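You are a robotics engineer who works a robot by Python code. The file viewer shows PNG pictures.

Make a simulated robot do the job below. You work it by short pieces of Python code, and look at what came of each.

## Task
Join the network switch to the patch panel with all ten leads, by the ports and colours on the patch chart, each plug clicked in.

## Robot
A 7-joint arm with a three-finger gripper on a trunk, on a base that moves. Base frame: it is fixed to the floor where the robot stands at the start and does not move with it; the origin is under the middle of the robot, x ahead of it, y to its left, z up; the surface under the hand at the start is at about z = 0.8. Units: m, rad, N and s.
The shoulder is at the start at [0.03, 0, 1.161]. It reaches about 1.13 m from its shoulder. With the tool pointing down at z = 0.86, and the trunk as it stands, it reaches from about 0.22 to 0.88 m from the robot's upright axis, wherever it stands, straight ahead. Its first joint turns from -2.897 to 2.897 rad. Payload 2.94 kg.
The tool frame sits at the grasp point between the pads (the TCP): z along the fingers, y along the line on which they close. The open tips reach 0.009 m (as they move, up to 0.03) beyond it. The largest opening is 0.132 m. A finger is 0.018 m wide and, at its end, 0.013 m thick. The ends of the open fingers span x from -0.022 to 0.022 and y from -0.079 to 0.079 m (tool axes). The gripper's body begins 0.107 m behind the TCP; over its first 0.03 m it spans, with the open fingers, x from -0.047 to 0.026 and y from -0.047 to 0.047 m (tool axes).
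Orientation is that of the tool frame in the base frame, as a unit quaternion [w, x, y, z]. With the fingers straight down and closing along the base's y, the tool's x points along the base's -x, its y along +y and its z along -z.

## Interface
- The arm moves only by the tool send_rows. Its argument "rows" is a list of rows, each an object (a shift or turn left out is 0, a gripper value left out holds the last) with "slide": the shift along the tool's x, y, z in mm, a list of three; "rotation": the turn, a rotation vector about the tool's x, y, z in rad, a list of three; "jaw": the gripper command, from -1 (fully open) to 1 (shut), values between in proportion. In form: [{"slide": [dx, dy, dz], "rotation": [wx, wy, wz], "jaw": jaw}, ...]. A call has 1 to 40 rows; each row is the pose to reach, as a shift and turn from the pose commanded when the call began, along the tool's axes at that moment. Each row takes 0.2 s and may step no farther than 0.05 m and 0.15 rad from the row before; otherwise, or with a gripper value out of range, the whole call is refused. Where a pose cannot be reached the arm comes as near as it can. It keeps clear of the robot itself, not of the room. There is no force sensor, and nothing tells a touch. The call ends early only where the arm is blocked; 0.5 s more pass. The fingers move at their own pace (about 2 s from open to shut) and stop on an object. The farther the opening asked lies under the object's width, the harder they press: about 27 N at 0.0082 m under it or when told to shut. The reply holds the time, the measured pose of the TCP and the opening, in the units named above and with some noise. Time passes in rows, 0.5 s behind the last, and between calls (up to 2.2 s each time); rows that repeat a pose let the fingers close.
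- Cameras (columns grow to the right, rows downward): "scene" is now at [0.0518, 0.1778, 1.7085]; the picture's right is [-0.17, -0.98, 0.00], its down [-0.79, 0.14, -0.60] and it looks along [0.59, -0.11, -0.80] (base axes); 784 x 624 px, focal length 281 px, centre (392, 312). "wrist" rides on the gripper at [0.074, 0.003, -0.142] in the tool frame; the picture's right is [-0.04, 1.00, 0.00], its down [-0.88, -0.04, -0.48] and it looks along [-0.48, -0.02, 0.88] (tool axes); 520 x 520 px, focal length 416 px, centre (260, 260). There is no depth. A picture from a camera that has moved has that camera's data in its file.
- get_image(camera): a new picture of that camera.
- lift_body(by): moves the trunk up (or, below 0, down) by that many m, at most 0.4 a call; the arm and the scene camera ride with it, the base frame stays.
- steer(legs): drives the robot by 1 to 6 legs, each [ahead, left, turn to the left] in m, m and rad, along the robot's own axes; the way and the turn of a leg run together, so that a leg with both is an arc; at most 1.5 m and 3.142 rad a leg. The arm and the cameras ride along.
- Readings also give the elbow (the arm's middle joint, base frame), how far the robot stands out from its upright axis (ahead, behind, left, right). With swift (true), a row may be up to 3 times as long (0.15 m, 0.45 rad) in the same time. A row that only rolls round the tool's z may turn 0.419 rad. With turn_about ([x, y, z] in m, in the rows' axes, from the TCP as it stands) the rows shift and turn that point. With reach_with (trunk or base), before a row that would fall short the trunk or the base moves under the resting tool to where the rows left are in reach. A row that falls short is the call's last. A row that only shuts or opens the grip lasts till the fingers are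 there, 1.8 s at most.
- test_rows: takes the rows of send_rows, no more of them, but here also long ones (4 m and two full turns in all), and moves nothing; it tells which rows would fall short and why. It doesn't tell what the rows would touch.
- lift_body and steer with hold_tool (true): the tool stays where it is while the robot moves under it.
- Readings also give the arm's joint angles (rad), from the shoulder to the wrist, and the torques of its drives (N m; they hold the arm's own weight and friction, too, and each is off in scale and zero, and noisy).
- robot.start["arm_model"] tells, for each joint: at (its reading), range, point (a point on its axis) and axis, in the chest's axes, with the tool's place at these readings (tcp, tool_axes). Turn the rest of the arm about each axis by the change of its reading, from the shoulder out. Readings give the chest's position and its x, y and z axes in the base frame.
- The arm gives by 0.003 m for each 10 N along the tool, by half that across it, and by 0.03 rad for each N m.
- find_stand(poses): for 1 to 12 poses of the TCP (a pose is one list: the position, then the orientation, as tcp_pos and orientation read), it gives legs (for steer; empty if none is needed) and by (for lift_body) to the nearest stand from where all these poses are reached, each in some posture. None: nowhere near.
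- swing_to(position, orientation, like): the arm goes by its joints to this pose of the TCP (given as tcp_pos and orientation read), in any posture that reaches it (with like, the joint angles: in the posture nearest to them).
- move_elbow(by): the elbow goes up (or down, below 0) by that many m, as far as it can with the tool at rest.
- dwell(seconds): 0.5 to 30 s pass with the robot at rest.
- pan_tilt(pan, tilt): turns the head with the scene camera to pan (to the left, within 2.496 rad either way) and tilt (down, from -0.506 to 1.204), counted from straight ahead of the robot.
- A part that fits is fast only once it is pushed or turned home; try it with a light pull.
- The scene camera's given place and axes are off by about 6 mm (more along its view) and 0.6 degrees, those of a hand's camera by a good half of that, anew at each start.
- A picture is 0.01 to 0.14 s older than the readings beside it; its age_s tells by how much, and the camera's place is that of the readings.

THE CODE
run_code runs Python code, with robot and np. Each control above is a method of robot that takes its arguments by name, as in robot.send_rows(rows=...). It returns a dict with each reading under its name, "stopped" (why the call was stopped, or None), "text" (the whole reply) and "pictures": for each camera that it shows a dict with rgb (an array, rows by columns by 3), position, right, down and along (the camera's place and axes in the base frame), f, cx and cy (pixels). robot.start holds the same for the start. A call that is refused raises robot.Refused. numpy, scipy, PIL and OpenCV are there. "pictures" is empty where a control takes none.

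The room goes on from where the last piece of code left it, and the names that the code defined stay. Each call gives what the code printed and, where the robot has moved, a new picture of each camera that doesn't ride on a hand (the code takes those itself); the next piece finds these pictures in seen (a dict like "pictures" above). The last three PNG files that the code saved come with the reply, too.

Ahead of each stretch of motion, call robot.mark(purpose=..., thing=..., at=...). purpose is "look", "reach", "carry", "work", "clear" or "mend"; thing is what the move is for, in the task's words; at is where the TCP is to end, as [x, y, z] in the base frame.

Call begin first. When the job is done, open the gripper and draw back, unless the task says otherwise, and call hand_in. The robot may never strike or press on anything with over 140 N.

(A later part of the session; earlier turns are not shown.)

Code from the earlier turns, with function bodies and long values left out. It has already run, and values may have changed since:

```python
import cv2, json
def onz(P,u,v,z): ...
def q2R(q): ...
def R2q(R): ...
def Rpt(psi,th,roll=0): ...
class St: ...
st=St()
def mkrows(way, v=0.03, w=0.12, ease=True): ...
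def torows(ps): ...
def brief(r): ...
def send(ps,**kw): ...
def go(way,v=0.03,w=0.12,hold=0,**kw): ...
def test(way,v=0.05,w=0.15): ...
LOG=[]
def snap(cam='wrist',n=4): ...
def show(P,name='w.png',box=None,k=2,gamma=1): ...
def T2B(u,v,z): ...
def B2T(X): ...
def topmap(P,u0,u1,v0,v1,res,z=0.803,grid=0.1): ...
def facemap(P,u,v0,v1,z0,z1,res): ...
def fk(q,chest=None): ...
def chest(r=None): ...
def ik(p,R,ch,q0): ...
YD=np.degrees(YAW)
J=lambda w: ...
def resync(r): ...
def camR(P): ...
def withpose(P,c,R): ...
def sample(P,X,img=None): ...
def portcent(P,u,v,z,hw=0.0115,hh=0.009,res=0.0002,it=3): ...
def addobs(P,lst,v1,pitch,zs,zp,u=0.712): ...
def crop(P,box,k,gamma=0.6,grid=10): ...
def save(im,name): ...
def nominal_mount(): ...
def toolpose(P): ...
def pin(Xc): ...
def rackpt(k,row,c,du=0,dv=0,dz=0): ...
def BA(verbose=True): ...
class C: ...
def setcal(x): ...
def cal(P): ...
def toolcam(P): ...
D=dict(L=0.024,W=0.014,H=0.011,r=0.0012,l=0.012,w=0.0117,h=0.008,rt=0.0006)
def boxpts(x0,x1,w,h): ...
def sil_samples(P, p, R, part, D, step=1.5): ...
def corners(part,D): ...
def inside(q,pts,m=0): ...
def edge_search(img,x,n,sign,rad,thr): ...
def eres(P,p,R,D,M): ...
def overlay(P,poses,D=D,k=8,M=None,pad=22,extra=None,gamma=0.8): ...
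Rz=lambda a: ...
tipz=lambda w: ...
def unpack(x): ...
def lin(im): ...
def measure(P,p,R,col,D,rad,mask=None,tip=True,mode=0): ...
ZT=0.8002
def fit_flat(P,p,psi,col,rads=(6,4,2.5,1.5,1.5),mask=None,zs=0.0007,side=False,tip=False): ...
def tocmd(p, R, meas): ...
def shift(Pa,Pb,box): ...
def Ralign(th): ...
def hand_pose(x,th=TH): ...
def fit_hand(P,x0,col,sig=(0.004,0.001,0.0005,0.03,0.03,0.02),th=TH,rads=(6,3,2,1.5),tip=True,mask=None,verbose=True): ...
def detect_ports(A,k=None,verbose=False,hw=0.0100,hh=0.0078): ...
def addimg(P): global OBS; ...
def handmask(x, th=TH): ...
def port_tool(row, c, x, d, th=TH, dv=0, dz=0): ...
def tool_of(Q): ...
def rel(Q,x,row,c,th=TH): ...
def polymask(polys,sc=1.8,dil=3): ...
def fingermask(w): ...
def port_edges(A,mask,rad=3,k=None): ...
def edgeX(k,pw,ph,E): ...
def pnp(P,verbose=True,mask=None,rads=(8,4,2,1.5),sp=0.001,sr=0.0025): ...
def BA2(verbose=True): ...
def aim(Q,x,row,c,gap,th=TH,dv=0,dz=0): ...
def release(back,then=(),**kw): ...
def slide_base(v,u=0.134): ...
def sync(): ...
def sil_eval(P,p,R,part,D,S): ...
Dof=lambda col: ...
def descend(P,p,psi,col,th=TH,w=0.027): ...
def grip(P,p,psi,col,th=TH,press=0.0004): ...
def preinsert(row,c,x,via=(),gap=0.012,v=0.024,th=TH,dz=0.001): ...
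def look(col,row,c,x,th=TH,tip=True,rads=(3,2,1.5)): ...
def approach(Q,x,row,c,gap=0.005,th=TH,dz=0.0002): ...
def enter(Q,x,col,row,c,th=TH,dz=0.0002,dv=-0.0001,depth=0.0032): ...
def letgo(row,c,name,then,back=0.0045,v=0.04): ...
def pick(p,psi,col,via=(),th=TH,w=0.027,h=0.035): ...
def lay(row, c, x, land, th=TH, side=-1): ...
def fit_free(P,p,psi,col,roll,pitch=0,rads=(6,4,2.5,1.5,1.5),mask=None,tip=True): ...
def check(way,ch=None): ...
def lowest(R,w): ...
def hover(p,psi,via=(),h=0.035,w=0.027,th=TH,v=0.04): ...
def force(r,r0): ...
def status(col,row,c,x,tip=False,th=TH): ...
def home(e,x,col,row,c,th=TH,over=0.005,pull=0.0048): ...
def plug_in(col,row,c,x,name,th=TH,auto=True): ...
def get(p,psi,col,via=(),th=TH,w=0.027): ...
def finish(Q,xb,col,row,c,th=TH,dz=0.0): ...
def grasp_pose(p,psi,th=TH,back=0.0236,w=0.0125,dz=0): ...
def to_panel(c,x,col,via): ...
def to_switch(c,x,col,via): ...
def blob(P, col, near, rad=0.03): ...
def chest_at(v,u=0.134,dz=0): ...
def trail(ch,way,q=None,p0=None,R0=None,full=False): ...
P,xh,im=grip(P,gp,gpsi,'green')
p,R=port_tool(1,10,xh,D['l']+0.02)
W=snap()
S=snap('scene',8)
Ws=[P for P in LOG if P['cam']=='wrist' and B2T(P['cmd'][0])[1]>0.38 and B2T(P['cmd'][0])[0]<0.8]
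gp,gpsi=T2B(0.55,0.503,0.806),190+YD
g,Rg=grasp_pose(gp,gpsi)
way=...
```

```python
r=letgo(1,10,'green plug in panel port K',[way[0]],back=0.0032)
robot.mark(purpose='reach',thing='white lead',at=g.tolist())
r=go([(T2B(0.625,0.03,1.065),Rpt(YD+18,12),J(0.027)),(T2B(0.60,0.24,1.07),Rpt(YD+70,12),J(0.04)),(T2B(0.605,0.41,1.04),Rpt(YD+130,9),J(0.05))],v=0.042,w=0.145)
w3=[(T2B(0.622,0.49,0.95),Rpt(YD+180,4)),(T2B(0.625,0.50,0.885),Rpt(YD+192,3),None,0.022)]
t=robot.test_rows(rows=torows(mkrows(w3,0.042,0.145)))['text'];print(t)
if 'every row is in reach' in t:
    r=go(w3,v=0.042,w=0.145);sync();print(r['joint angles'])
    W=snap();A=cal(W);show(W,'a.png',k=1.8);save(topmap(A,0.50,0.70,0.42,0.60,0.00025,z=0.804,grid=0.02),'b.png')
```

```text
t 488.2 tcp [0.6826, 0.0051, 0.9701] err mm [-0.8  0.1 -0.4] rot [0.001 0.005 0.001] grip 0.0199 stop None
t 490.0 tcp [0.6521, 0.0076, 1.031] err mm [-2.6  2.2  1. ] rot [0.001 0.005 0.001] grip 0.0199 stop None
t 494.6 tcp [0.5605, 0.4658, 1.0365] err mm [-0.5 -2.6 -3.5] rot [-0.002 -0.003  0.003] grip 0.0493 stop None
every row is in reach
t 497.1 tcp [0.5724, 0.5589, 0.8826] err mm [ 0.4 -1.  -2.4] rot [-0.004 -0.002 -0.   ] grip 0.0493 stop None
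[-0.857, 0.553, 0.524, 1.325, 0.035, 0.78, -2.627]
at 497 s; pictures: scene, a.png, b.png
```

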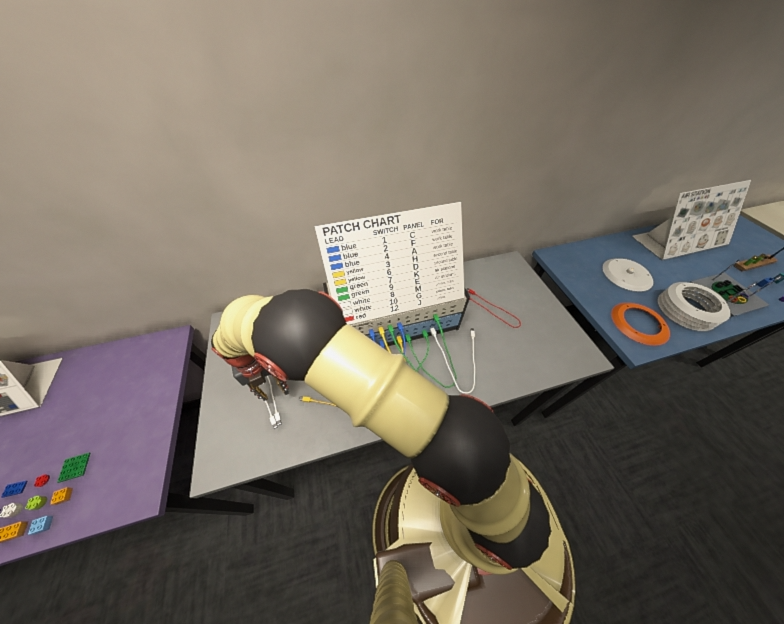

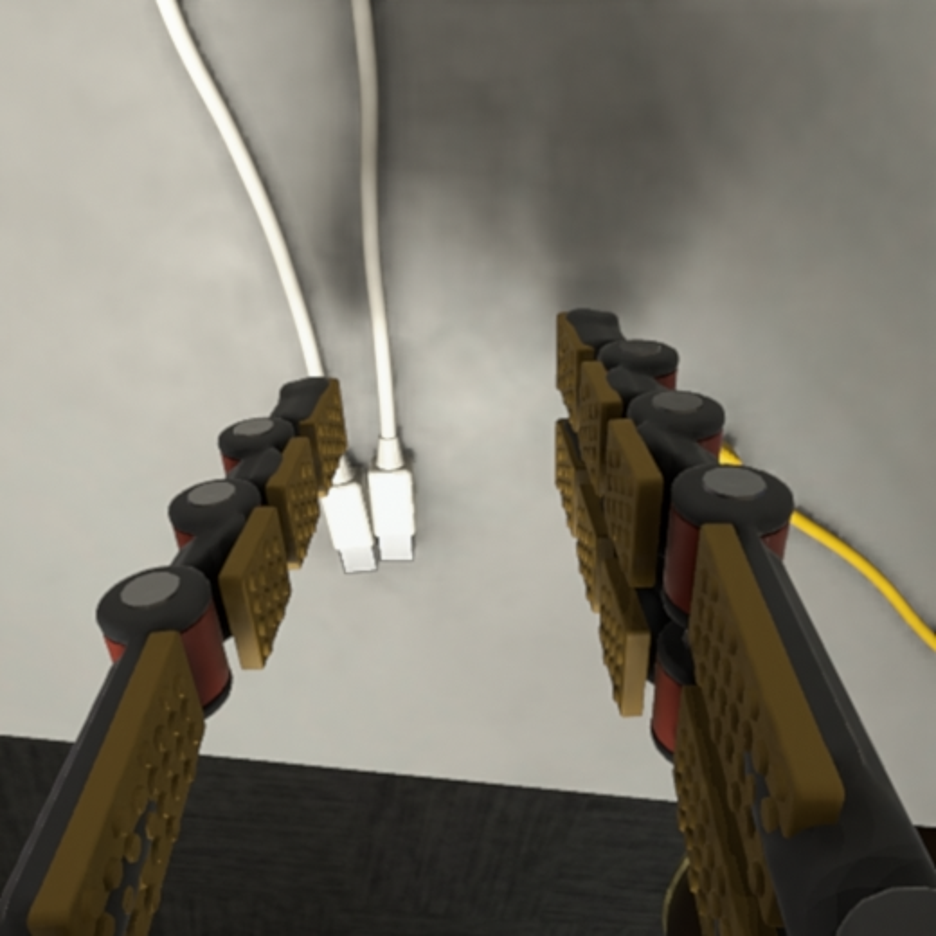

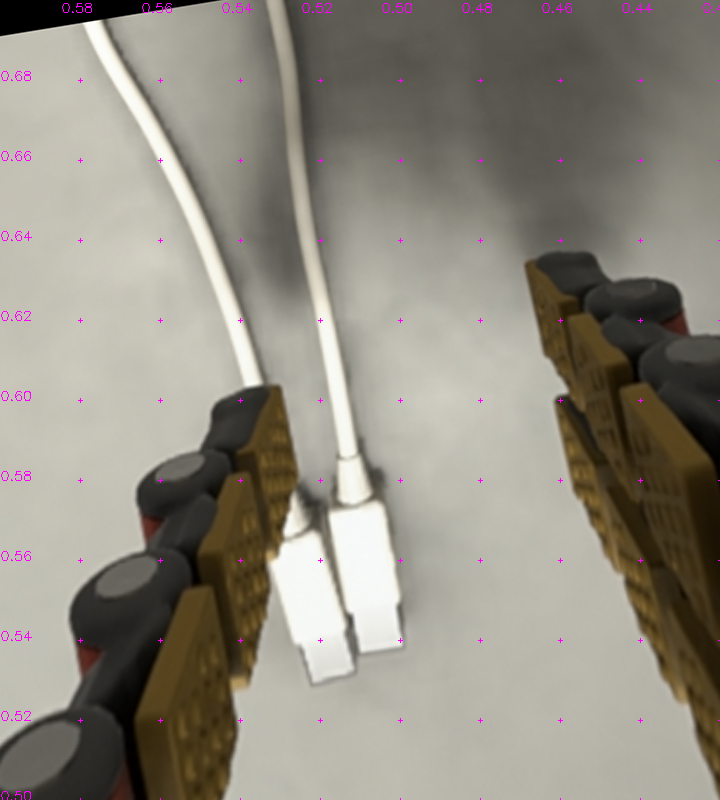

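```python
gp,gpsi,im=fit_flat(A,T2B(0.5495,0.507,0.806),190+YD,'white',rads=(3,2,1.5),zs=0.0003,tip=True)
f=Rz(np.radians(gpsi));w0=0.0493;meas=toolpose(W)
def thumb(s,l,z,psi):
    R=Rpt(psi,3);T=gp+f@[s,l,0];T[2]=ZT+0.022*np.sin(np.radians(3))+z
    return tocmd(T+R[:,1]*(w0/2+0.0065)-R[:,2]*tipz(w0),R,meas)
d=f.T@(T2B(0.644,0.5372,0.806)-gp);print(d)
a=thumb(d[0],d[1],0.012,194+YD);b=thumb(d[0],d[1],0.0025,194+YD)
r=go([(*a,None,0.016),(*b,None,0.006)])
P=snap();pm,Rm=toolpose(P);tp=pm+Rm@[0,-(w0/2+0.0065),tipz(w0)];print('thumb at',B2T(tp).round(4))
show(P,'a.png',k=1.6)
```

```text
flat fit T [0.5476 0.5072 0.806 ] psiT 187.9 rms 0.72 n 89
[-0.09960507 -0.01648976  0.00002659]
t 498.4 tcp [0.599, 0.5673, 0.8331] err mm [-0.1 -2.8  0.1] rot [-0.     0.002 -0.001] grip 0.0493 stop None
thumb at [0.6438 0.5351 0.8042]
at 498 s; pictures: scene, a.png
```

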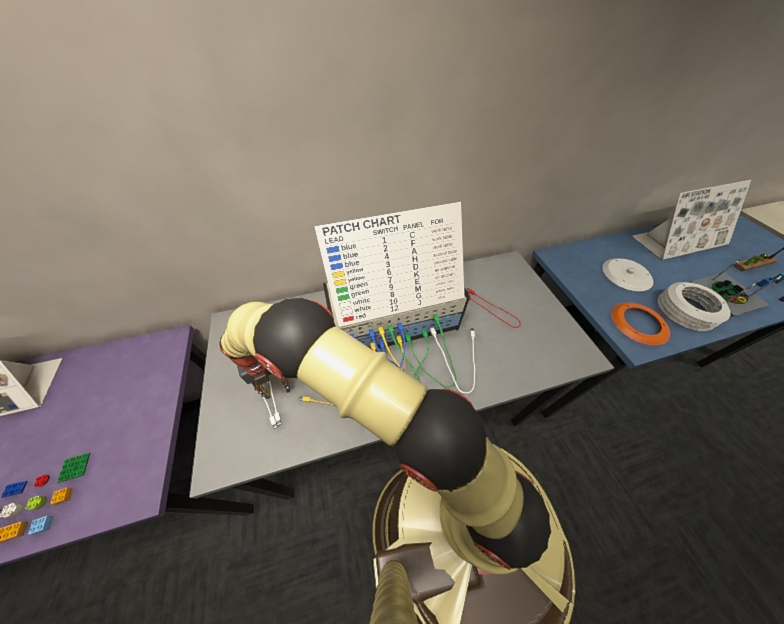

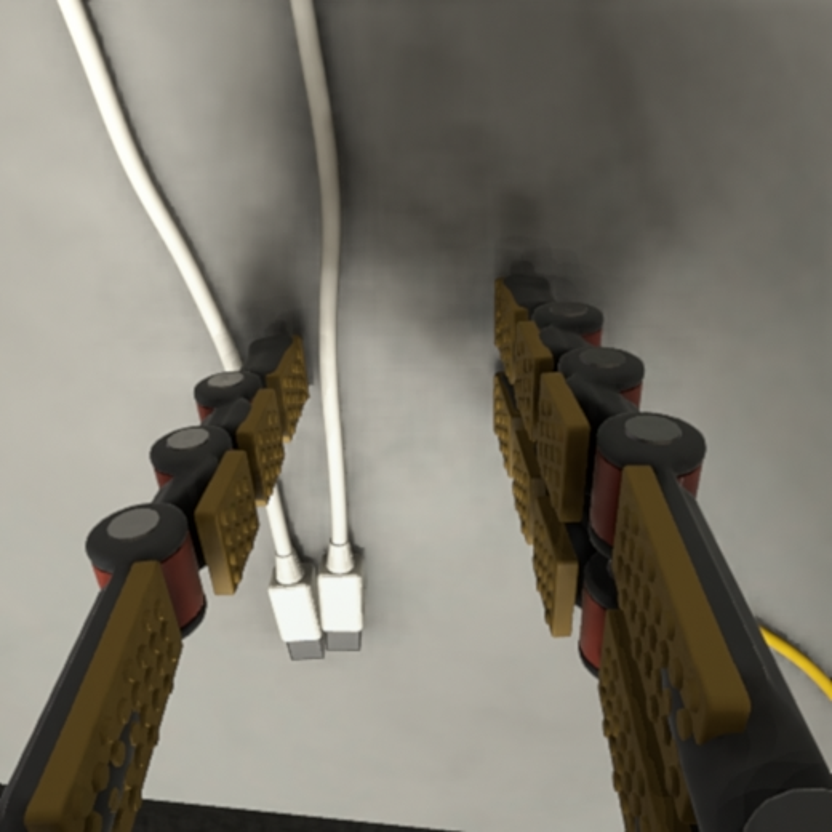

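```python
gp,gpsi,im=fit_flat(cal(P),T2B(0.549,0.507,0.806),189+YD,'white',rads=(3,2,1.5),zs=0.0003,tip=True)
f=Rz(np.radians(gpsi));meas=toolpose(P);d=f.T@(tp-gp);print(d)
ws=[thumb(d[0]+0.003,d[1]-0.002,0.0004,194+YD)+(None,0.004),thumb(-0.078,-0.031,0.0004,193+YD)+(None,0.008),thumb(-0.04,-0.043,0.0008,191+YD)+(None,0.009)]
r=go(ws)
P=snap();show(P,'a.png',k=1.6)
```

```text
flat fit T [0.5507 0.5067 0.806 ] psiT 187.1 rms 0.78 n 68
[-0.09593009 -0.01660824 -0.00174958]
t 500.6 tcp [0.538, 0.5814, 0.8317] err mm [ 0.9 -1.4  0.7] rot [-0.001 -0.     0.01 ] grip 0.0493 stop None
at 501 s; pictures: scene, a.png
```

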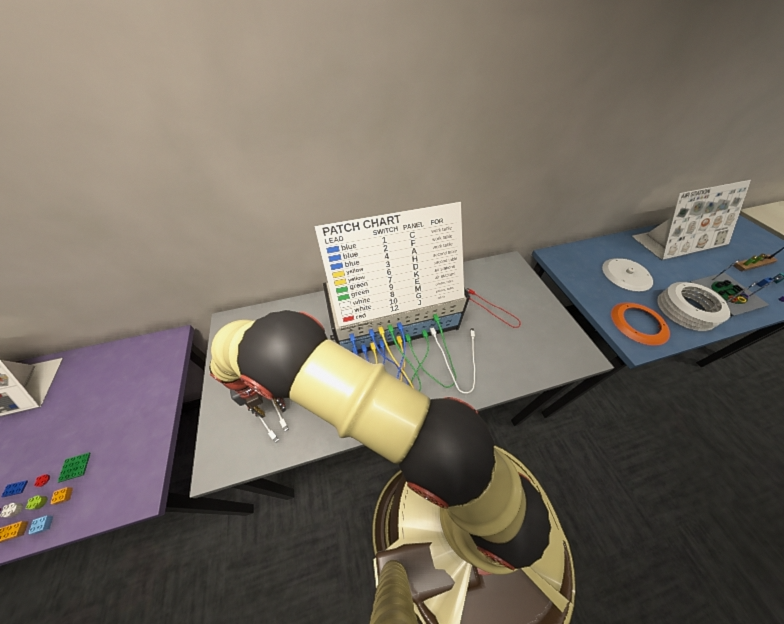

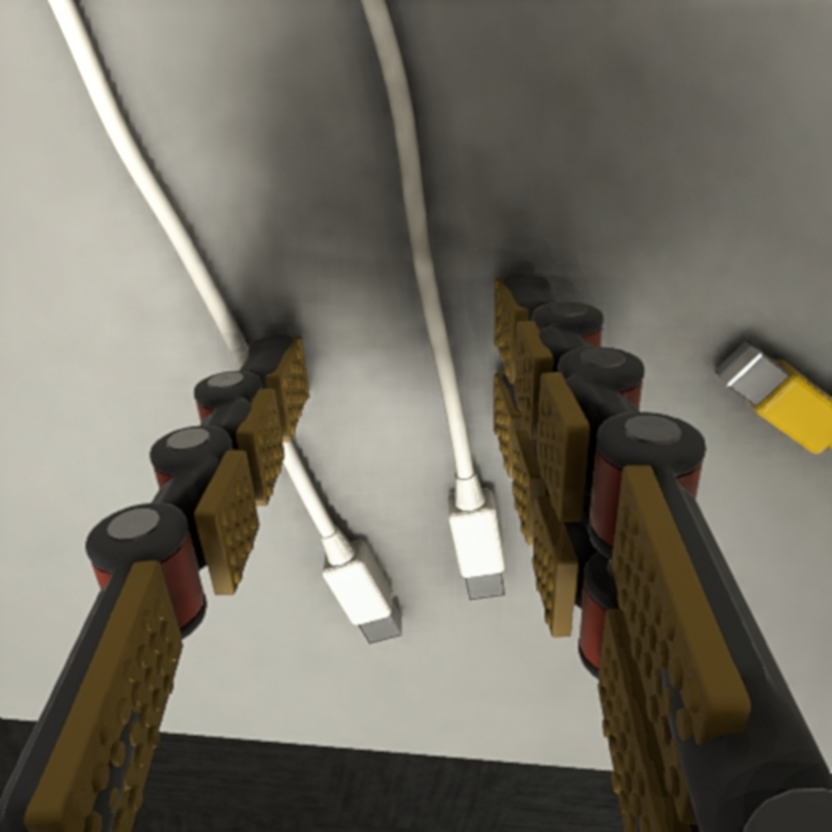

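```python
A=cal(P);p1=onz(A,483/1.6,572/1.6,0.8118);p2=onz(A,374/1.6,616/1.6,0.812);print(B2T(p1),B2T(p2))
gp,gpsi,im=fit_flat(A,p1,197+YD,'white',rads=(4,3,2,1.5),zs=0.0003,tip=True)
pf,af,imf=fit_free(A,gp,gpsi,'white',0,rads=(2,1.5))
print(Rz(np.radians(gpsi)).T@(p2-gp))
save(np.hstack([im,imf]),'a.png');save(topmap(A,0.47,0.67,0.42,0.60,0.00025,z=0.804,grid=0.02),'b.png')
```

```text
[0.53001936 0.48958129 0.8118    ] [0.50628976 0.52022907 0.812     ]
flat fit T [0.5276 0.4889 0.8059] psiT 199.3 rms 0.38 n 136
free fit T [0.5278 0.4891 0.8062] psiT,pitch,roll [198.9   0.4  -2. ] rms 0.26 n 137
[ 0.00968841 -0.03660063  0.00607133]
at 501 s; pictures: a.png, b.png
```

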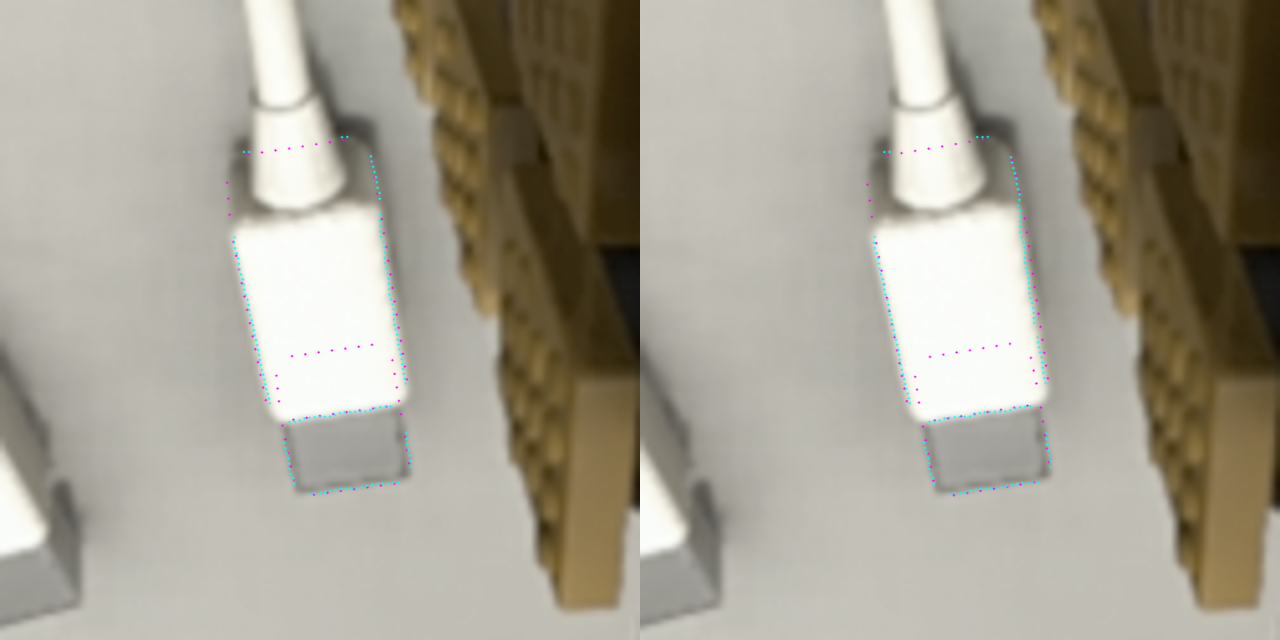

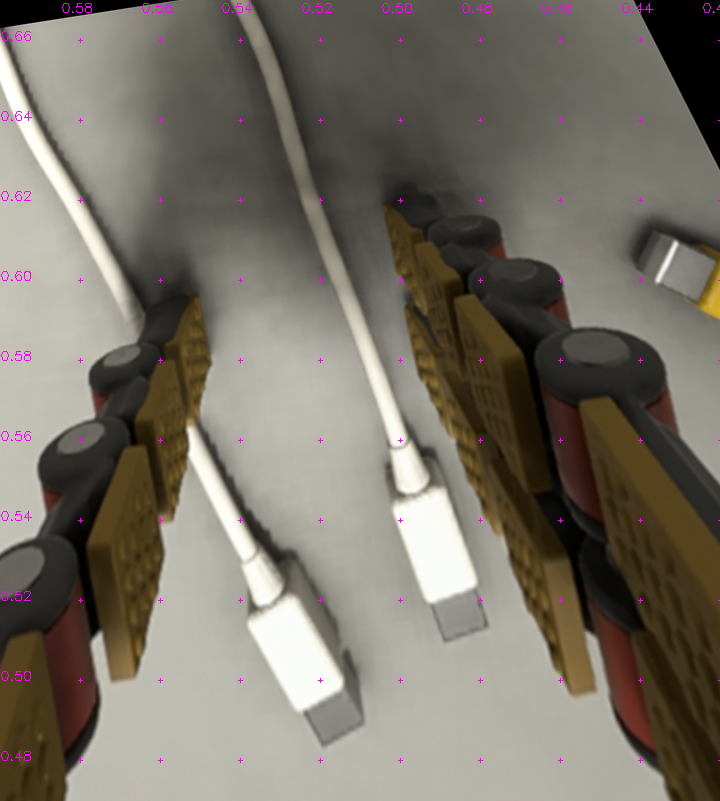

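```python
g,Rg=grasp_pose(gp,gpsi);gc,Rc_=tocmd(g,Rg,toolpose(P))
w3=[(st.p+[0,0,0.013],None,None,0.008),(gc+[0,0,0.02],Rc_,J(0.027),0.014)]
test(w3)
r=go(w3,w=0.1)
P=snap();gp,gpsi,im=fit_flat(cal(P),gp,gpsi,'white',rads=(8,5,3,2,1.5),zs=0.0003,tip=True)
pf,af,imf=fit_free(cal(P),gp,gpsi,'white',0,rads=(2,1.5))
save(np.hstack([im,cv2.resize(P['rgb'],(640,640))]),'a.png')
```

```text
every row is in reach
t 502.1 tcp [0.5018, 0.551, 0.8509] err mm [-0.  -2.  -0.6] rot [0.004 0.    0.   ] grip 0.0272 stop None
flat fit T [0.5276 0.4891 0.8059] psiT 198.3 rms 0.52 n 146
free fit T [0.5276 0.489  0.8058] psiT,pitch,roll [198.6   0.5  -0. ] rms 0.48 n 131
at 502 s; pictures: scene, a.png
```

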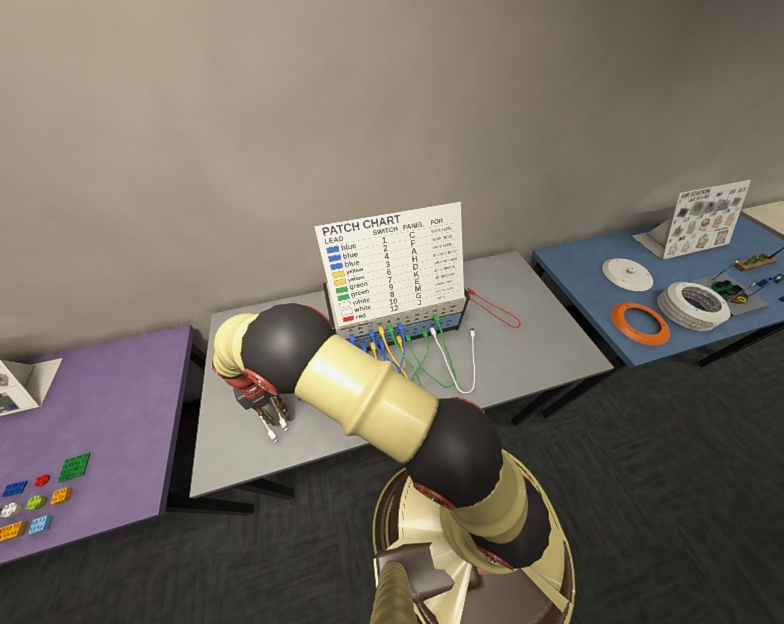

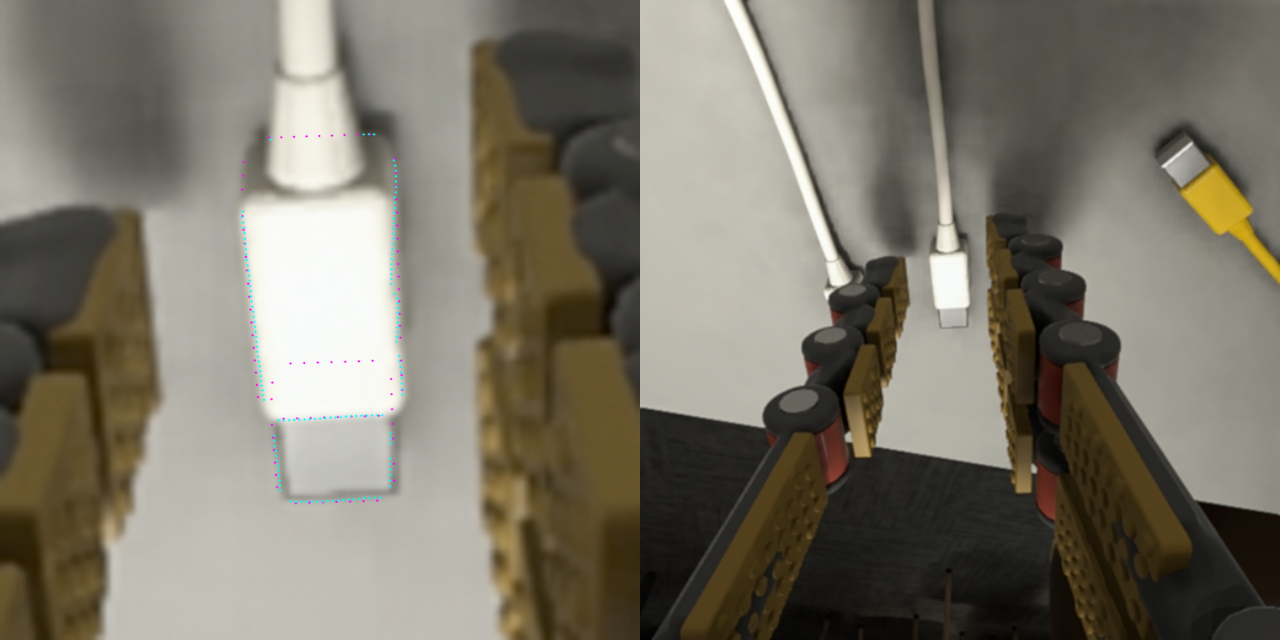

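```python
P,gp,gpsi,im2=descend(P,gp,gpsi,'white')
P,xh,im=grip(P,gp,gpsi,'white')
save(np.hstack([im,cv2.resize(P['rgb'],(640,640))]),'a.png')
R0=port_tool(0,8,xh,0.03)[1]
wa=[(st.p+[0,0,0.025],None,None,0.012),(T2B(0.585,0.515,0.98),Rpt(YD+188,12)),(T2B(0.635,0.535,1.14),Rpt(YD+160,12)),(T2B(0.665,0.54,1.26),Rpt(YD+122,12),None,0.024)]
wb=[(T2B(0.66,0.49,1.37),Rpt(YD+68,12),None,0.024),(T2B(0.635,0.38,1.44),Rpt(YD+15,12),None,0.024),(T2B(0.625,0.25,1.455),R0,None,0.026),(T2B(0.63,-0.08,1.455),R0,None,0.028),(T2B(0.655,-0.24,1.38),R0,None,0.022),(T2B(0.66,-0.30,1.285),R0,None,0.015)]
check(wa+wb)
```

```text
t 503.0 tcp [0.5031, 0.551, 0.8356] err mm [ 0.2 -2.1  0.1] rot [ 0.003 -0.003  0.002] grip 0.0272 stop None
flat fit T [0.5274 0.4892 0.8059] psiT 198.7 rms 0.52 n 152
to go (fwd,left,up) mm [ 0.7 -0.5 -3.2] t6 0.38 0.38
t 504.5 tcp [0.5023, 0.5505, 0.8327] err mm [ 0.2 -2.8  0.7] rot [-0.004  0.001  0.009] grip 0.0138 stop None
h by readings -26.42 contact -26.53 t6 0.3 t4 -10.3 -9.64
hand fit mm [ 28.92  -0.02 -26.52] yaw,pitch,roll deg [-0.9  0.1 -0. ] rms 0.23 n 117
[0.55 0.5  0.84] [-0.91  0.61  0.54  1.32  0.13  0.85 -2.76] 0.0 0.0 elbow [0.41 0.31 1.41] wrist [0.61 0.52 1.11]
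[0.55 0.5  0.86] [-0.91  0.59  0.54  1.33  0.13  0.87 -2.76] 0.0 0.0 elbow [0.41 0.31 1.41] wrist [0.61 0.52 1.12]
[0.57 0.51 0.93] [-0.89  0.53  0.48  1.33  0.14  0.98 -2.67] 0.0 0.0 elbow [0.4  0.29 1.45] wrist [0.63 0.52 1.19]
[0.59 0.52 1.  ] [-0.86  0.49  0.41  1.29  0.15  1.11 -2.53] 0.0 0.0 elbow [0.39 0.28 1.47] wrist [0.65 0.52 1.27]
[0.62 0.53 1.08] [-0.84  0.48  0.34  1.22  0.18  1.23 -2.31] 0.0 0.0 elbow [0.38 0.26 1.49] wrist [0.67 0.52 1.34]
[0.64 0.54 1.14] [-0.82  0.48  0.27  1.15  0.19  1.34 -2.11] 0.0 0.0 elbow [0.38 0.25 1.5 ] wrist [0.69 0.51 1.41]
[0.64 0.54 1.17] [-0.81  0.48  0.25  1.14  0.2   1.36 -1.99] 0.0 0.0 elbow [0.38 0.25 1.51] wrist [0.69 0.51 1.43]
[0.65 0.54 1.19] [-0.8   0.47  0.23  1.12  0.21  1.38 -1.86] 0.0 0.0 elbow [0.38 0.24 1.52] wrist [0.69 0.5  1.45]
[0.65 0.54 1.21] [-0.79  0.47  0.21  1.1   0.21  1.4  -1.73] 0.0 0.0 elbow [0.38 0.24 1.52] wrist [0.69 0.5  1.48]
[0.66 0.54 1.24] [-0.79  0.47  0.19  1.07  0.21  1.41 -1.6 ] 0.0 0.0 elbow [0.37 0.23 1.52] wrist [0.69 0.5  1.5 ]
[0.66 0.54 1.26] [-0.79  0.47  0.16  1.05  0.21  1.43 -1.47] 0.0 0.0 elbow [0.37 0.23 1.53] wrist [0.69 0.49 1.52]
[0.66 0.53 1.28] [-0.78  0.42  0.16  1.08  0.2   1.42 -1.29] 0.0 0.0 elbow [0.36 0.22 1.54] wrist [0.68 0.48 1.55]
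[0.66 0.52 1.3 ] [-0.77  0.38  0.15  1.1   0.19  1.41 -1.1 ] 0.0 0.0 elbow [0.35 0.21 1.55] wrist [0.67 0.46 1.57]
[0.66 0.51 1.33] [-0.77  0.35  0.14  1.11  0.17  1.41 -0.91] 0.0 0.0 elbow [0.34 0.2  1.56] wrist [0.66 0.45 1.59]
[0.66 0.5  1.35] [-0.77  0.32  0.13  1.12  0.14  1.41 -0.72] 0.0 0.0 elbow [0.33 0.19 1.57] wrist [0.65 0.45 1.61]
[0.66 0.49 1.37] [-0.77  0.3   0.12  1.11  0.11  1.43 -0.52] 0.0 0.0 elbow [0.32 0.18 1.57] wrist [0.64 0.44 1.63]
[0.66 0.47 1.38] [-0.77  0.25  0.12  1.15  0.08  1.42 -0.36] 0.0 0.0 elbow [0.3  0.17 1.58] wrist [0.63 0.42 1.64]
[0.65 0.45 1.4 ] [-0.76  0.21  0.12  1.18  0.04  1.43 -0.2 ] 0.0 0.0 elbow [0.29 0.16 1.59] wrist [0.61 0.41 1.66]
[0.65 0.43 1.41] [-0.75  0.17  0.11  1.2   0.01  1.44 -0.04] 0.0 0.0 elbow [0.28 0.15 1.6 ] wrist [0.6  0.4  1.67]
[0.64 0.41 1.42] [-0.74  0.14  0.11  1.22 -0.02  1.46  0.12] 0.0 0.0 elbow [0.27 0.14 1.6 ] wrist [0.59 0.38 1.68]
[0.64 0.39 1.43] [-0.74  0.12  0.1   1.23 -0.05  1.49  0.28] 0.0 0.0 elbow [0.26 0.13 1.6 ] wrist [0.59 0.37 1.7 ]
[0.63 0.37 1.44] [-0.72  0.09  0.1   1.25 -0.07  1.51  0.37] 0.0 0.0 elbow [0.25 0.12 1.61] wrist [0.58 0.35 1.7 ]
[0.63 0.34 1.44] [-0.68  0.05  0.1   1.28 -0.08  1.51  0.38] 0.0 0.0 elbow [0.24 0.11 1.61] wrist [0.58 0.33 1.71]
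[0.63 0.32 1.45] [-0.64  0.02  0.1   1.31 -0.08  1.51  0.39] 0.0 0.0 elbow [0.23 0.1  1.61] wrist [0.57 0.31 1.71]
[0.63 0.29 1.45] [-0.6  -0.01  0.1   1.34 -0.08  1.51  0.4 ] 0.0 0.0 elbow [0.22 0.09 1.62] wrist [0.57 0.29 1.71]
[0.63 0.27 1.45] [-0.56 -0.04  0.11  1.36 -0.08  1.52  0.41] 0.0 0.0 elbow [0.21 0.09 1.62] wrist [0.57 0.26 1.72]
[0.63 0.24 1.46] [-0.51 -0.06  0.11  1.38 -0.08  1.52  0.39] 0.0 0.0 elbow [0.2  0.08 1.62] wrist [0.57 0.24 1.72]
[0.63 0.21 1.46] [-0.45 -0.09  0.11  1.41 -0.06  1.51  0.33] 0.0 0.0 elbow [0.19 0.07 1.62] wrist [0.57 0.21 1.72]
[0.63 0.18 1.46] [-0.39 -0.11  0.11  1.43 -0.05  1.51  0.27] 0.0 0.0 elbow [0.18 0.07 1.62] wrist [0.57 0.18 1.72]
[0.63 0.15 1.46] [-0.32 -0.12  0.11  1.44 -0.04  1.5   0.2 ] 0.0 0.0 elbow [0.18 0.07 1.62] wrist [0.57 0.15 1.72]
[0.63 0.13 1.46] [-0.25 -0.13  0.11  1.45 -0.02  1.5   0.14] 0.0 0.0 elbow [0.17 0.07 1.62] wrist [0.57 0.13 1.72]
[0.63 0.1  1.46] [-0.19 -0.14  0.11  1.46 -0.01  1.5   0.07] 0.0 0.0 elbow [0.17 0.07 1.62] wrist [0.57 0.1  1.72]
[0.63 0.07 1.46] [-0.12 -0.14  0.11  1.46  0.    1.5  -0.  ] 0.0 0.0 elbow [0.17 0.06 1.62] wrist [0.57 0.07 1.72]
[0.63 0.04 1.46] [-0.05 -0.14  0.11  1.46  0.02  1.5  -0.07] 0.0 0.0 elbow [0.17 0.06 1.62] wrist [0.57 0.04 1.72]
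[0.63 0.01 1.46] [ 0.02 -0.13  0.11  1.45  0.03  1.5  -0.14] 0.0 0.0 elbow [0.17 0.06 1.62] wrist [0.57 0.01 1.72]
[ 0.63 -0.01  1.46] [ 0.09 -0.12  0.11  1.44  0.05  1.5  -0.2 ] 0.0 0.0 elbow [0.18 0.06 1.62] wrist [ 0.57 -0.01  1.72]
[ 0.63 -0.04  1.46] [ 0.15 -0.11  0.11  1.43  0.06  1.51 -0.27] 0.0 0.0 elbow [0.18 0.06 1.62] wrist [ 0.57 -0.04  1.72]
[ 0.63 -0.07  1.46] [ 0.21 -0.09  0.11  1.41  0.07  1.51 -0.33] 0.0 0.0 elbow [0.19 0.06 1.62] wrist [ 0.57 -0.07  1.72]
[ 0.63 -0.09  1.45] [ 0.26 -0.07  0.11  1.4   0.08  1.5  -0.38] 0.0 0.0 elbow [0.2  0.05 1.62] wrist [ 0.58 -0.09  1.71]
[ 0.63 -0.11  1.44] [ 0.3  -0.05  0.12  1.4   0.09  1.48 -0.42] 0.0 0.0 elbow [0.21 0.05 1.62] wrist [ 0.58 -0.11  1.7 ]
[ 0.64 -0.13  1.43] [ 0.34 -0.04  0.13  1.39  0.1   1.47 -0.45] 0.0 0.0 elbow [0.21 0.04 1.62] wrist [ 0.58 -0.13  1.69]
[ 0.64 -0.15  1.42] [ 0.37 -0.02  0.14  1.38  0.1   1.45 -0.49] 0.0 0.0 elbow [0.22 0.04 1.61] wrist [ 0.58 -0.15  1.68]
[ 0.64 -0.17  1.41] [ 0.4   0.01  0.14  1.37  0.11  1.44 -0.53] 0.0 0.0 elbow [0.23 0.03 1.61] wrist [ 0.59 -0.17  1.67]
[ 0.65 -0.19  1.4 ] [ 0.43  0.03  0.15  1.36  0.12  1.43 -0.56] 0.0 0.0 elbow [0.24 0.02 1.61] wrist [ 0.59 -0.19  1.67]
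[ 0.65 -0.21  1.39] [ 0.46  0.05  0.15  1.35  0.12  1.41 -0.59] 0.0 0.0 elbow [0.25 0.01 1.61] wrist [ 0.59 -0.21  1.66]
[ 0.65 -0.23  1.38] [ 0.49  0.08  0.16  1.33  0.13  1.4  -0.62] 0.0 0.0 elbow [0.26 0.   1.6 ] wrist [ 0.6  -0.23  1.65]
[ 0.66 -0.24  1.37] [ 0.51  0.1   0.16  1.33  0.13  1.38 -0.64] 0.0 0.0 elbow [ 0.26 -0.    1.6 ] wrist [ 0.6  -0.24  1.64]
[ 0.66 -0.25  1.36] [ 0.52  0.1   0.17  1.34  0.13  1.36 -0.66] 0.0 0.0 elbow [ 0.27 -0.01  1.6 ] wrist [ 0.6  -0.25  1.62]
[ 0.66 -0.26  1.35] [ 0.53  0.11  0.19  1.35  0.14  1.34 -0.67] 0.0 0.0 elbow [ 0.27 -0.01  1.6 ] wrist [ 0.6  -0.26  1.61]
[ 0.66 -0.27  1.34] [ 0.55  0.12  0.2   1.35  0.14  1.31 -0.69] 0.0 0.0 elbow [ 0.27 -0.02  1.6 ] wrist [ 0.6  -0.27  1.6 ]
[ 0.66 -0.28  1.32] [ 0.56  0.13  0.21  1.36  0.14  1.29 -0.7 ] 0.0 0.0 elbow [ 0.27 -0.02  1.59] wrist [ 0.6  -0.28  1.59]
[ 0.66 -0.28  1.31] [ 0.57  0.13  0.22  1.36  0.14  1.27 -0.72] 0.0 0.0 elbow [ 0.28 -0.03  1.59] wrist [ 0.6  -0.28  1.57]
[ 0.66 -0.29  1.3 ] [ 0.58  0.14  0.23  1.37  0.15  1.24 -0.73] 0.0 0.0 elbow [ 0.28 -0.03  1.59] wrist [ 0.6  -0.29  1.56]
[ 0.66 -0.3   1.28] [ 0.59  0.15  0.24  1.37  0.15  1.22 -0.75] 0.0 0.0 elbow [ 0.29 -0.04  1.58] wrist [ 0.6  -0.3   1.55]
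at 505 s; pictures: scene, a.png
```

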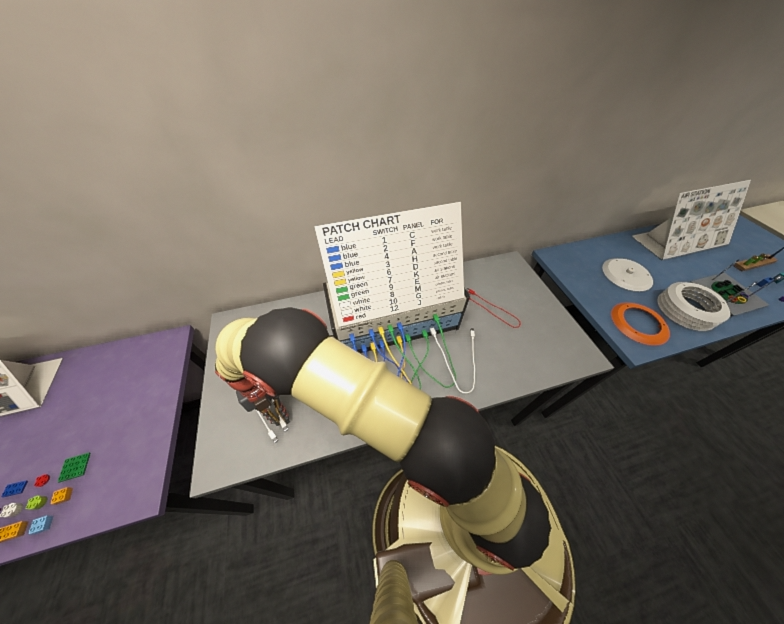

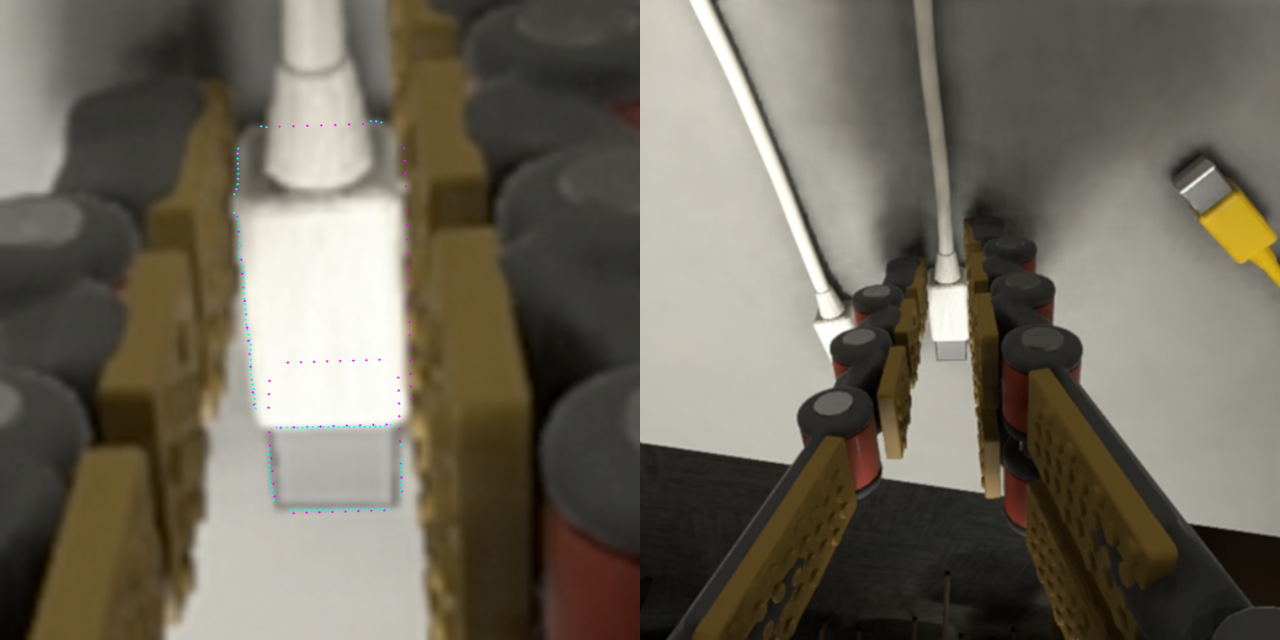

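```python
_torows0=torows
def torows(ps):
    rows=_torows0(ps);prev=np.zeros(3)
    for r_ in rows:
        v=np.array(r_['rotation']);n=np.linalg.norm(v)
        if n>2:
            alt=v*(1-2*np.pi/n)
            if np.linalg.norm(alt-prev)<np.linalg.norm(v-prev): v=alt
        r_['rotation']=v.tolist();prev=v
    return rows
ps=mkrows(wa+wb,0.03,0.12);print(len(ps))
print(robot.test_rows(rows=torows(ps[:40]))['text']);print([np.round(r_['rotation'],2).tolist() for r_ in torows(ps[:40])[26:]])
```

```text
66
every row is in reach
[[0.51, -0.0, 2.4], [0.54, -0.0, 2.51], [0.56, -0.0, 2.63], [0.59, -0.0, 2.75], [0.61, -0.0, 2.86], [0.64, -0.0, 2.98], [0.66, -0.0, 3.1], [0.68, -0.0, 3.17], [0.69, -0.0, 3.21], [0.7, -0.0, 3.26], [0.71, -0.0, 3.31], [0.72, -0.0, 3.36], [0.73, -0.0, 3.38], [0.73, -0.0, 3.38]]
at 505 s; pictures: scene
```

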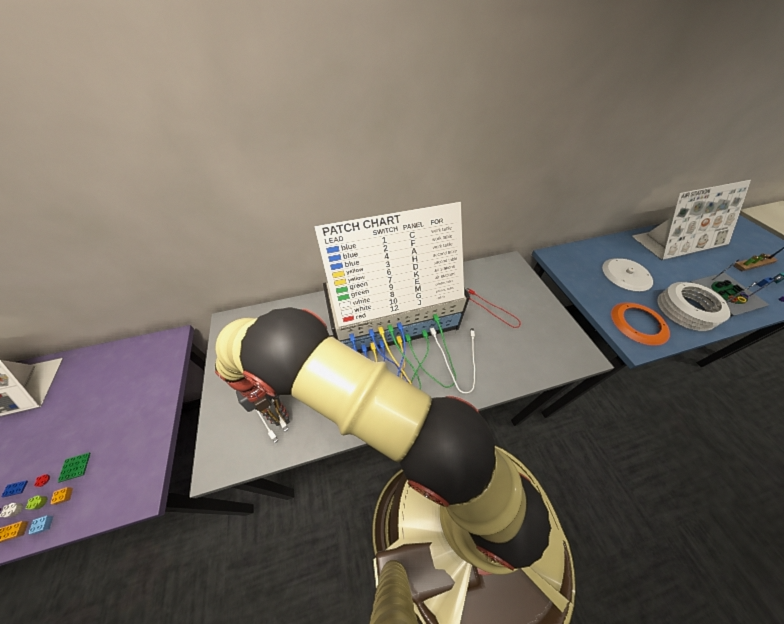

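```python
robot.mark(purpose='carry',thing='white lead',at=port_tool(0,8,xh,0.02)[0].tolist())
wb[-2]=(T2B(0.638,-0.24,1.38),R0,None,0.022);wb[-1]=(T2B(0.64,-0.295,1.285),R0,None,0.015)
r=go(wa+wb,v=0.03,w=0.12);sync()
S=snap('scene',1);show(S,'a.png',(340,220,600,440),4)
```

```text
t 513.0 tcp [0.6025, 0.2689, 1.4542] err mm [ 0.9 -2.1 -0.8] rot [-0.001  0.001  0.009] grip 0.0138 stop None
t 519.5 tcp [0.6687, -0.2321, 1.2837] err mm [ 2.4 -2.5 -1.3] rot [0.004 0.001 0.001] grip 0.0138 stop None
at 520 s; pictures: scene, a.png
```

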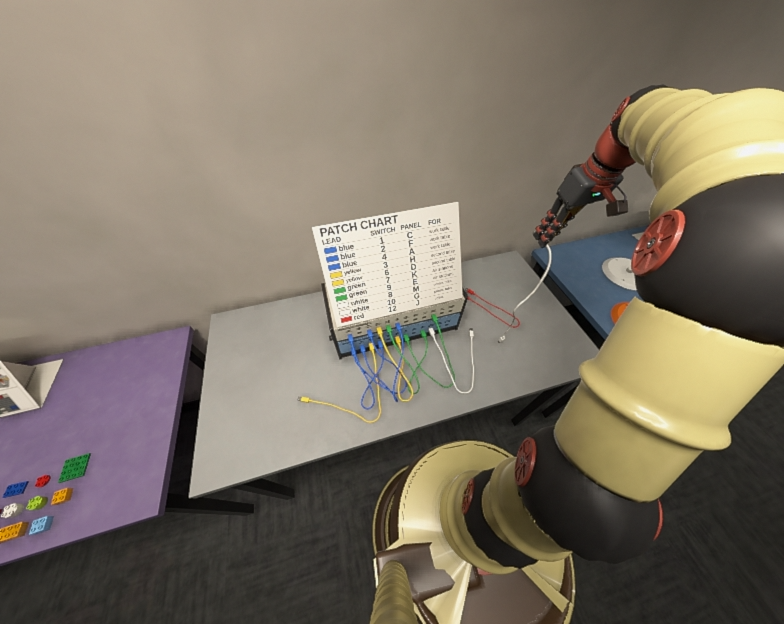

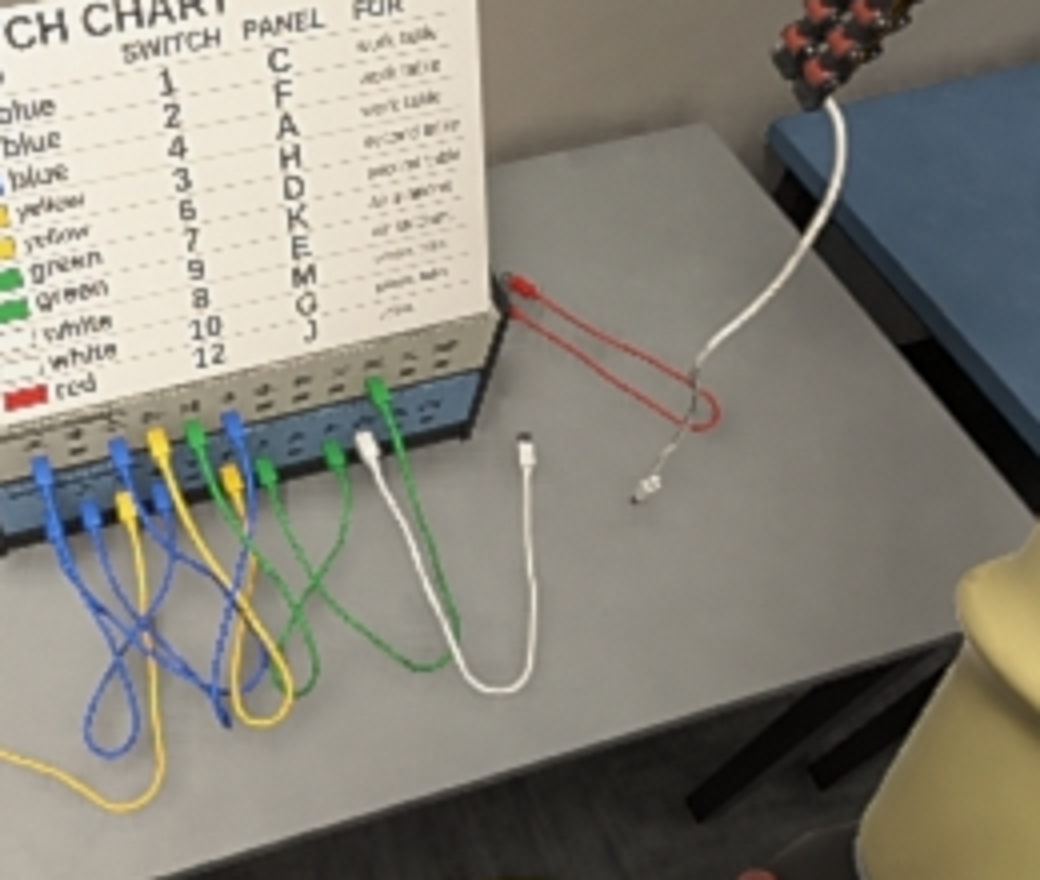

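```python
print(B2T(onz(S,498.5,345,0.855)))
p,R=port_tool(0,8,xh,D['l']+0.02)
way=[(T2B(0.642,-0.305,1.23),R,None,0.014),(T2B(0.632,-0.24,1.13),R,None,0.022),(T2B(0.618,-0.11,1.04),R),(T2B(0.626,-0.012,1.0),R,None,0.022),(p+[0,0,0.06],R,None,0.018)]
r=go(way,v=0.026);sync()
S=snap('scene');W=snap()
save(np.hstack([cv2.resize(S['rgb'][230:500,320:590],(780,780),interpolation=cv2.INTER_CUBIC),cv2.resize(W['rgb'],(780,780))]),'a.png')
```

```text
[ 0.58077581 -0.27195661  0.855     ]
t 527.6 tcp [0.6467, 0.0662, 0.9449] err mm [ 0.1 -1.4 -0.4] rot [-0.004  0.001  0.003] grip 0.0138 stop None
at 528 s; pictures: scene, a.png
```

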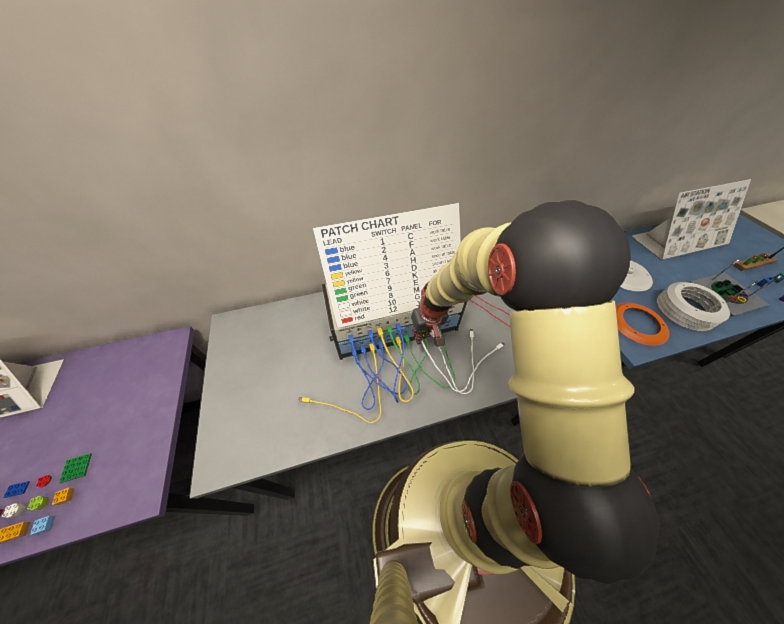

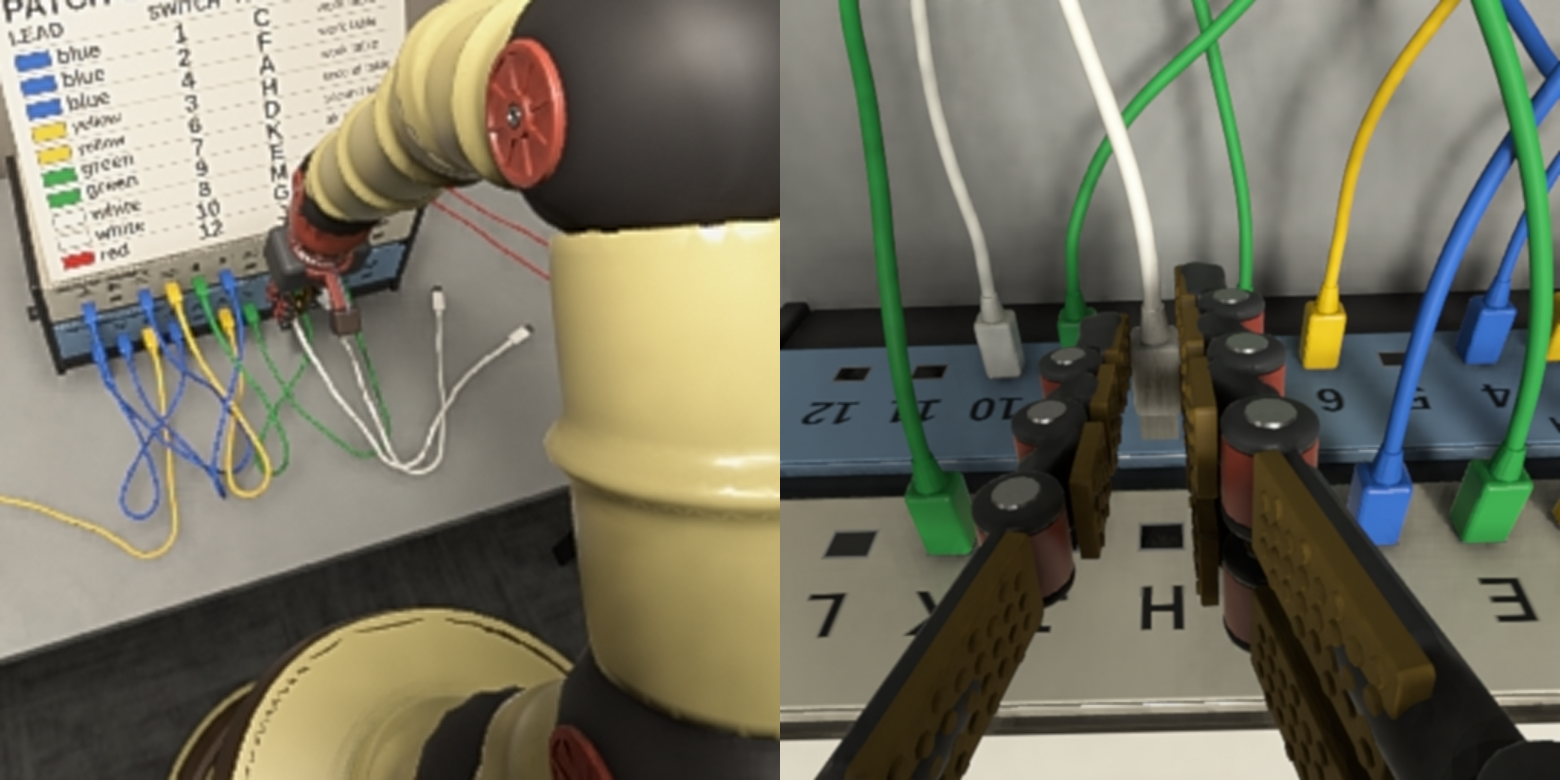

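```python
ok,Q,xc=plug_in('white',0,8,xh,'white plug into switch port 8',auto=False)
```

```text
pnp [(0, 5), (0, 11), (0, 12), (1, 8), (1, 11)] n 125 / 126 corr [ 1.2  0.8 -0.3 -0.8  2.2 -0.2] rms 0.26
hand fit mm [ 28.89  -0.18 -26.51] yaw,pitch,roll deg [-1.2  0.7  0. ] rms 0.38 n 104
tip rel. port (in,left,up) mm [-19.85   0.05  59.64] yaw,pitch,roll [-0.2  0.7 -0.2]
t 529.4 tcp [0.661, 0.067, 0.885] err mm [-0.2 -0.2 -0. ] rot [ 0.002  0.001 -0.005] grip 0.0138 stop None
pnp [(0, 5), (0, 8), (0, 11), (0, 12), (1, 8), (1, 9)] n 120 / 120 corr [ 0.4  0.7 -0.1 -0.4  1.1  0.2] rms 0.38
hand fit mm [ 28.9   -0.2  -26.52] yaw,pitch,roll deg [-1.3  0.9  0. ] rms 0.24 n 92
tip rel. port (in,left,up) mm [-5.64 -0.3  -0.19] yaw,pitch,roll [-0.3  0.2  0.1]
STOP before entering
at 529 s; pictures: scene, a.png
```

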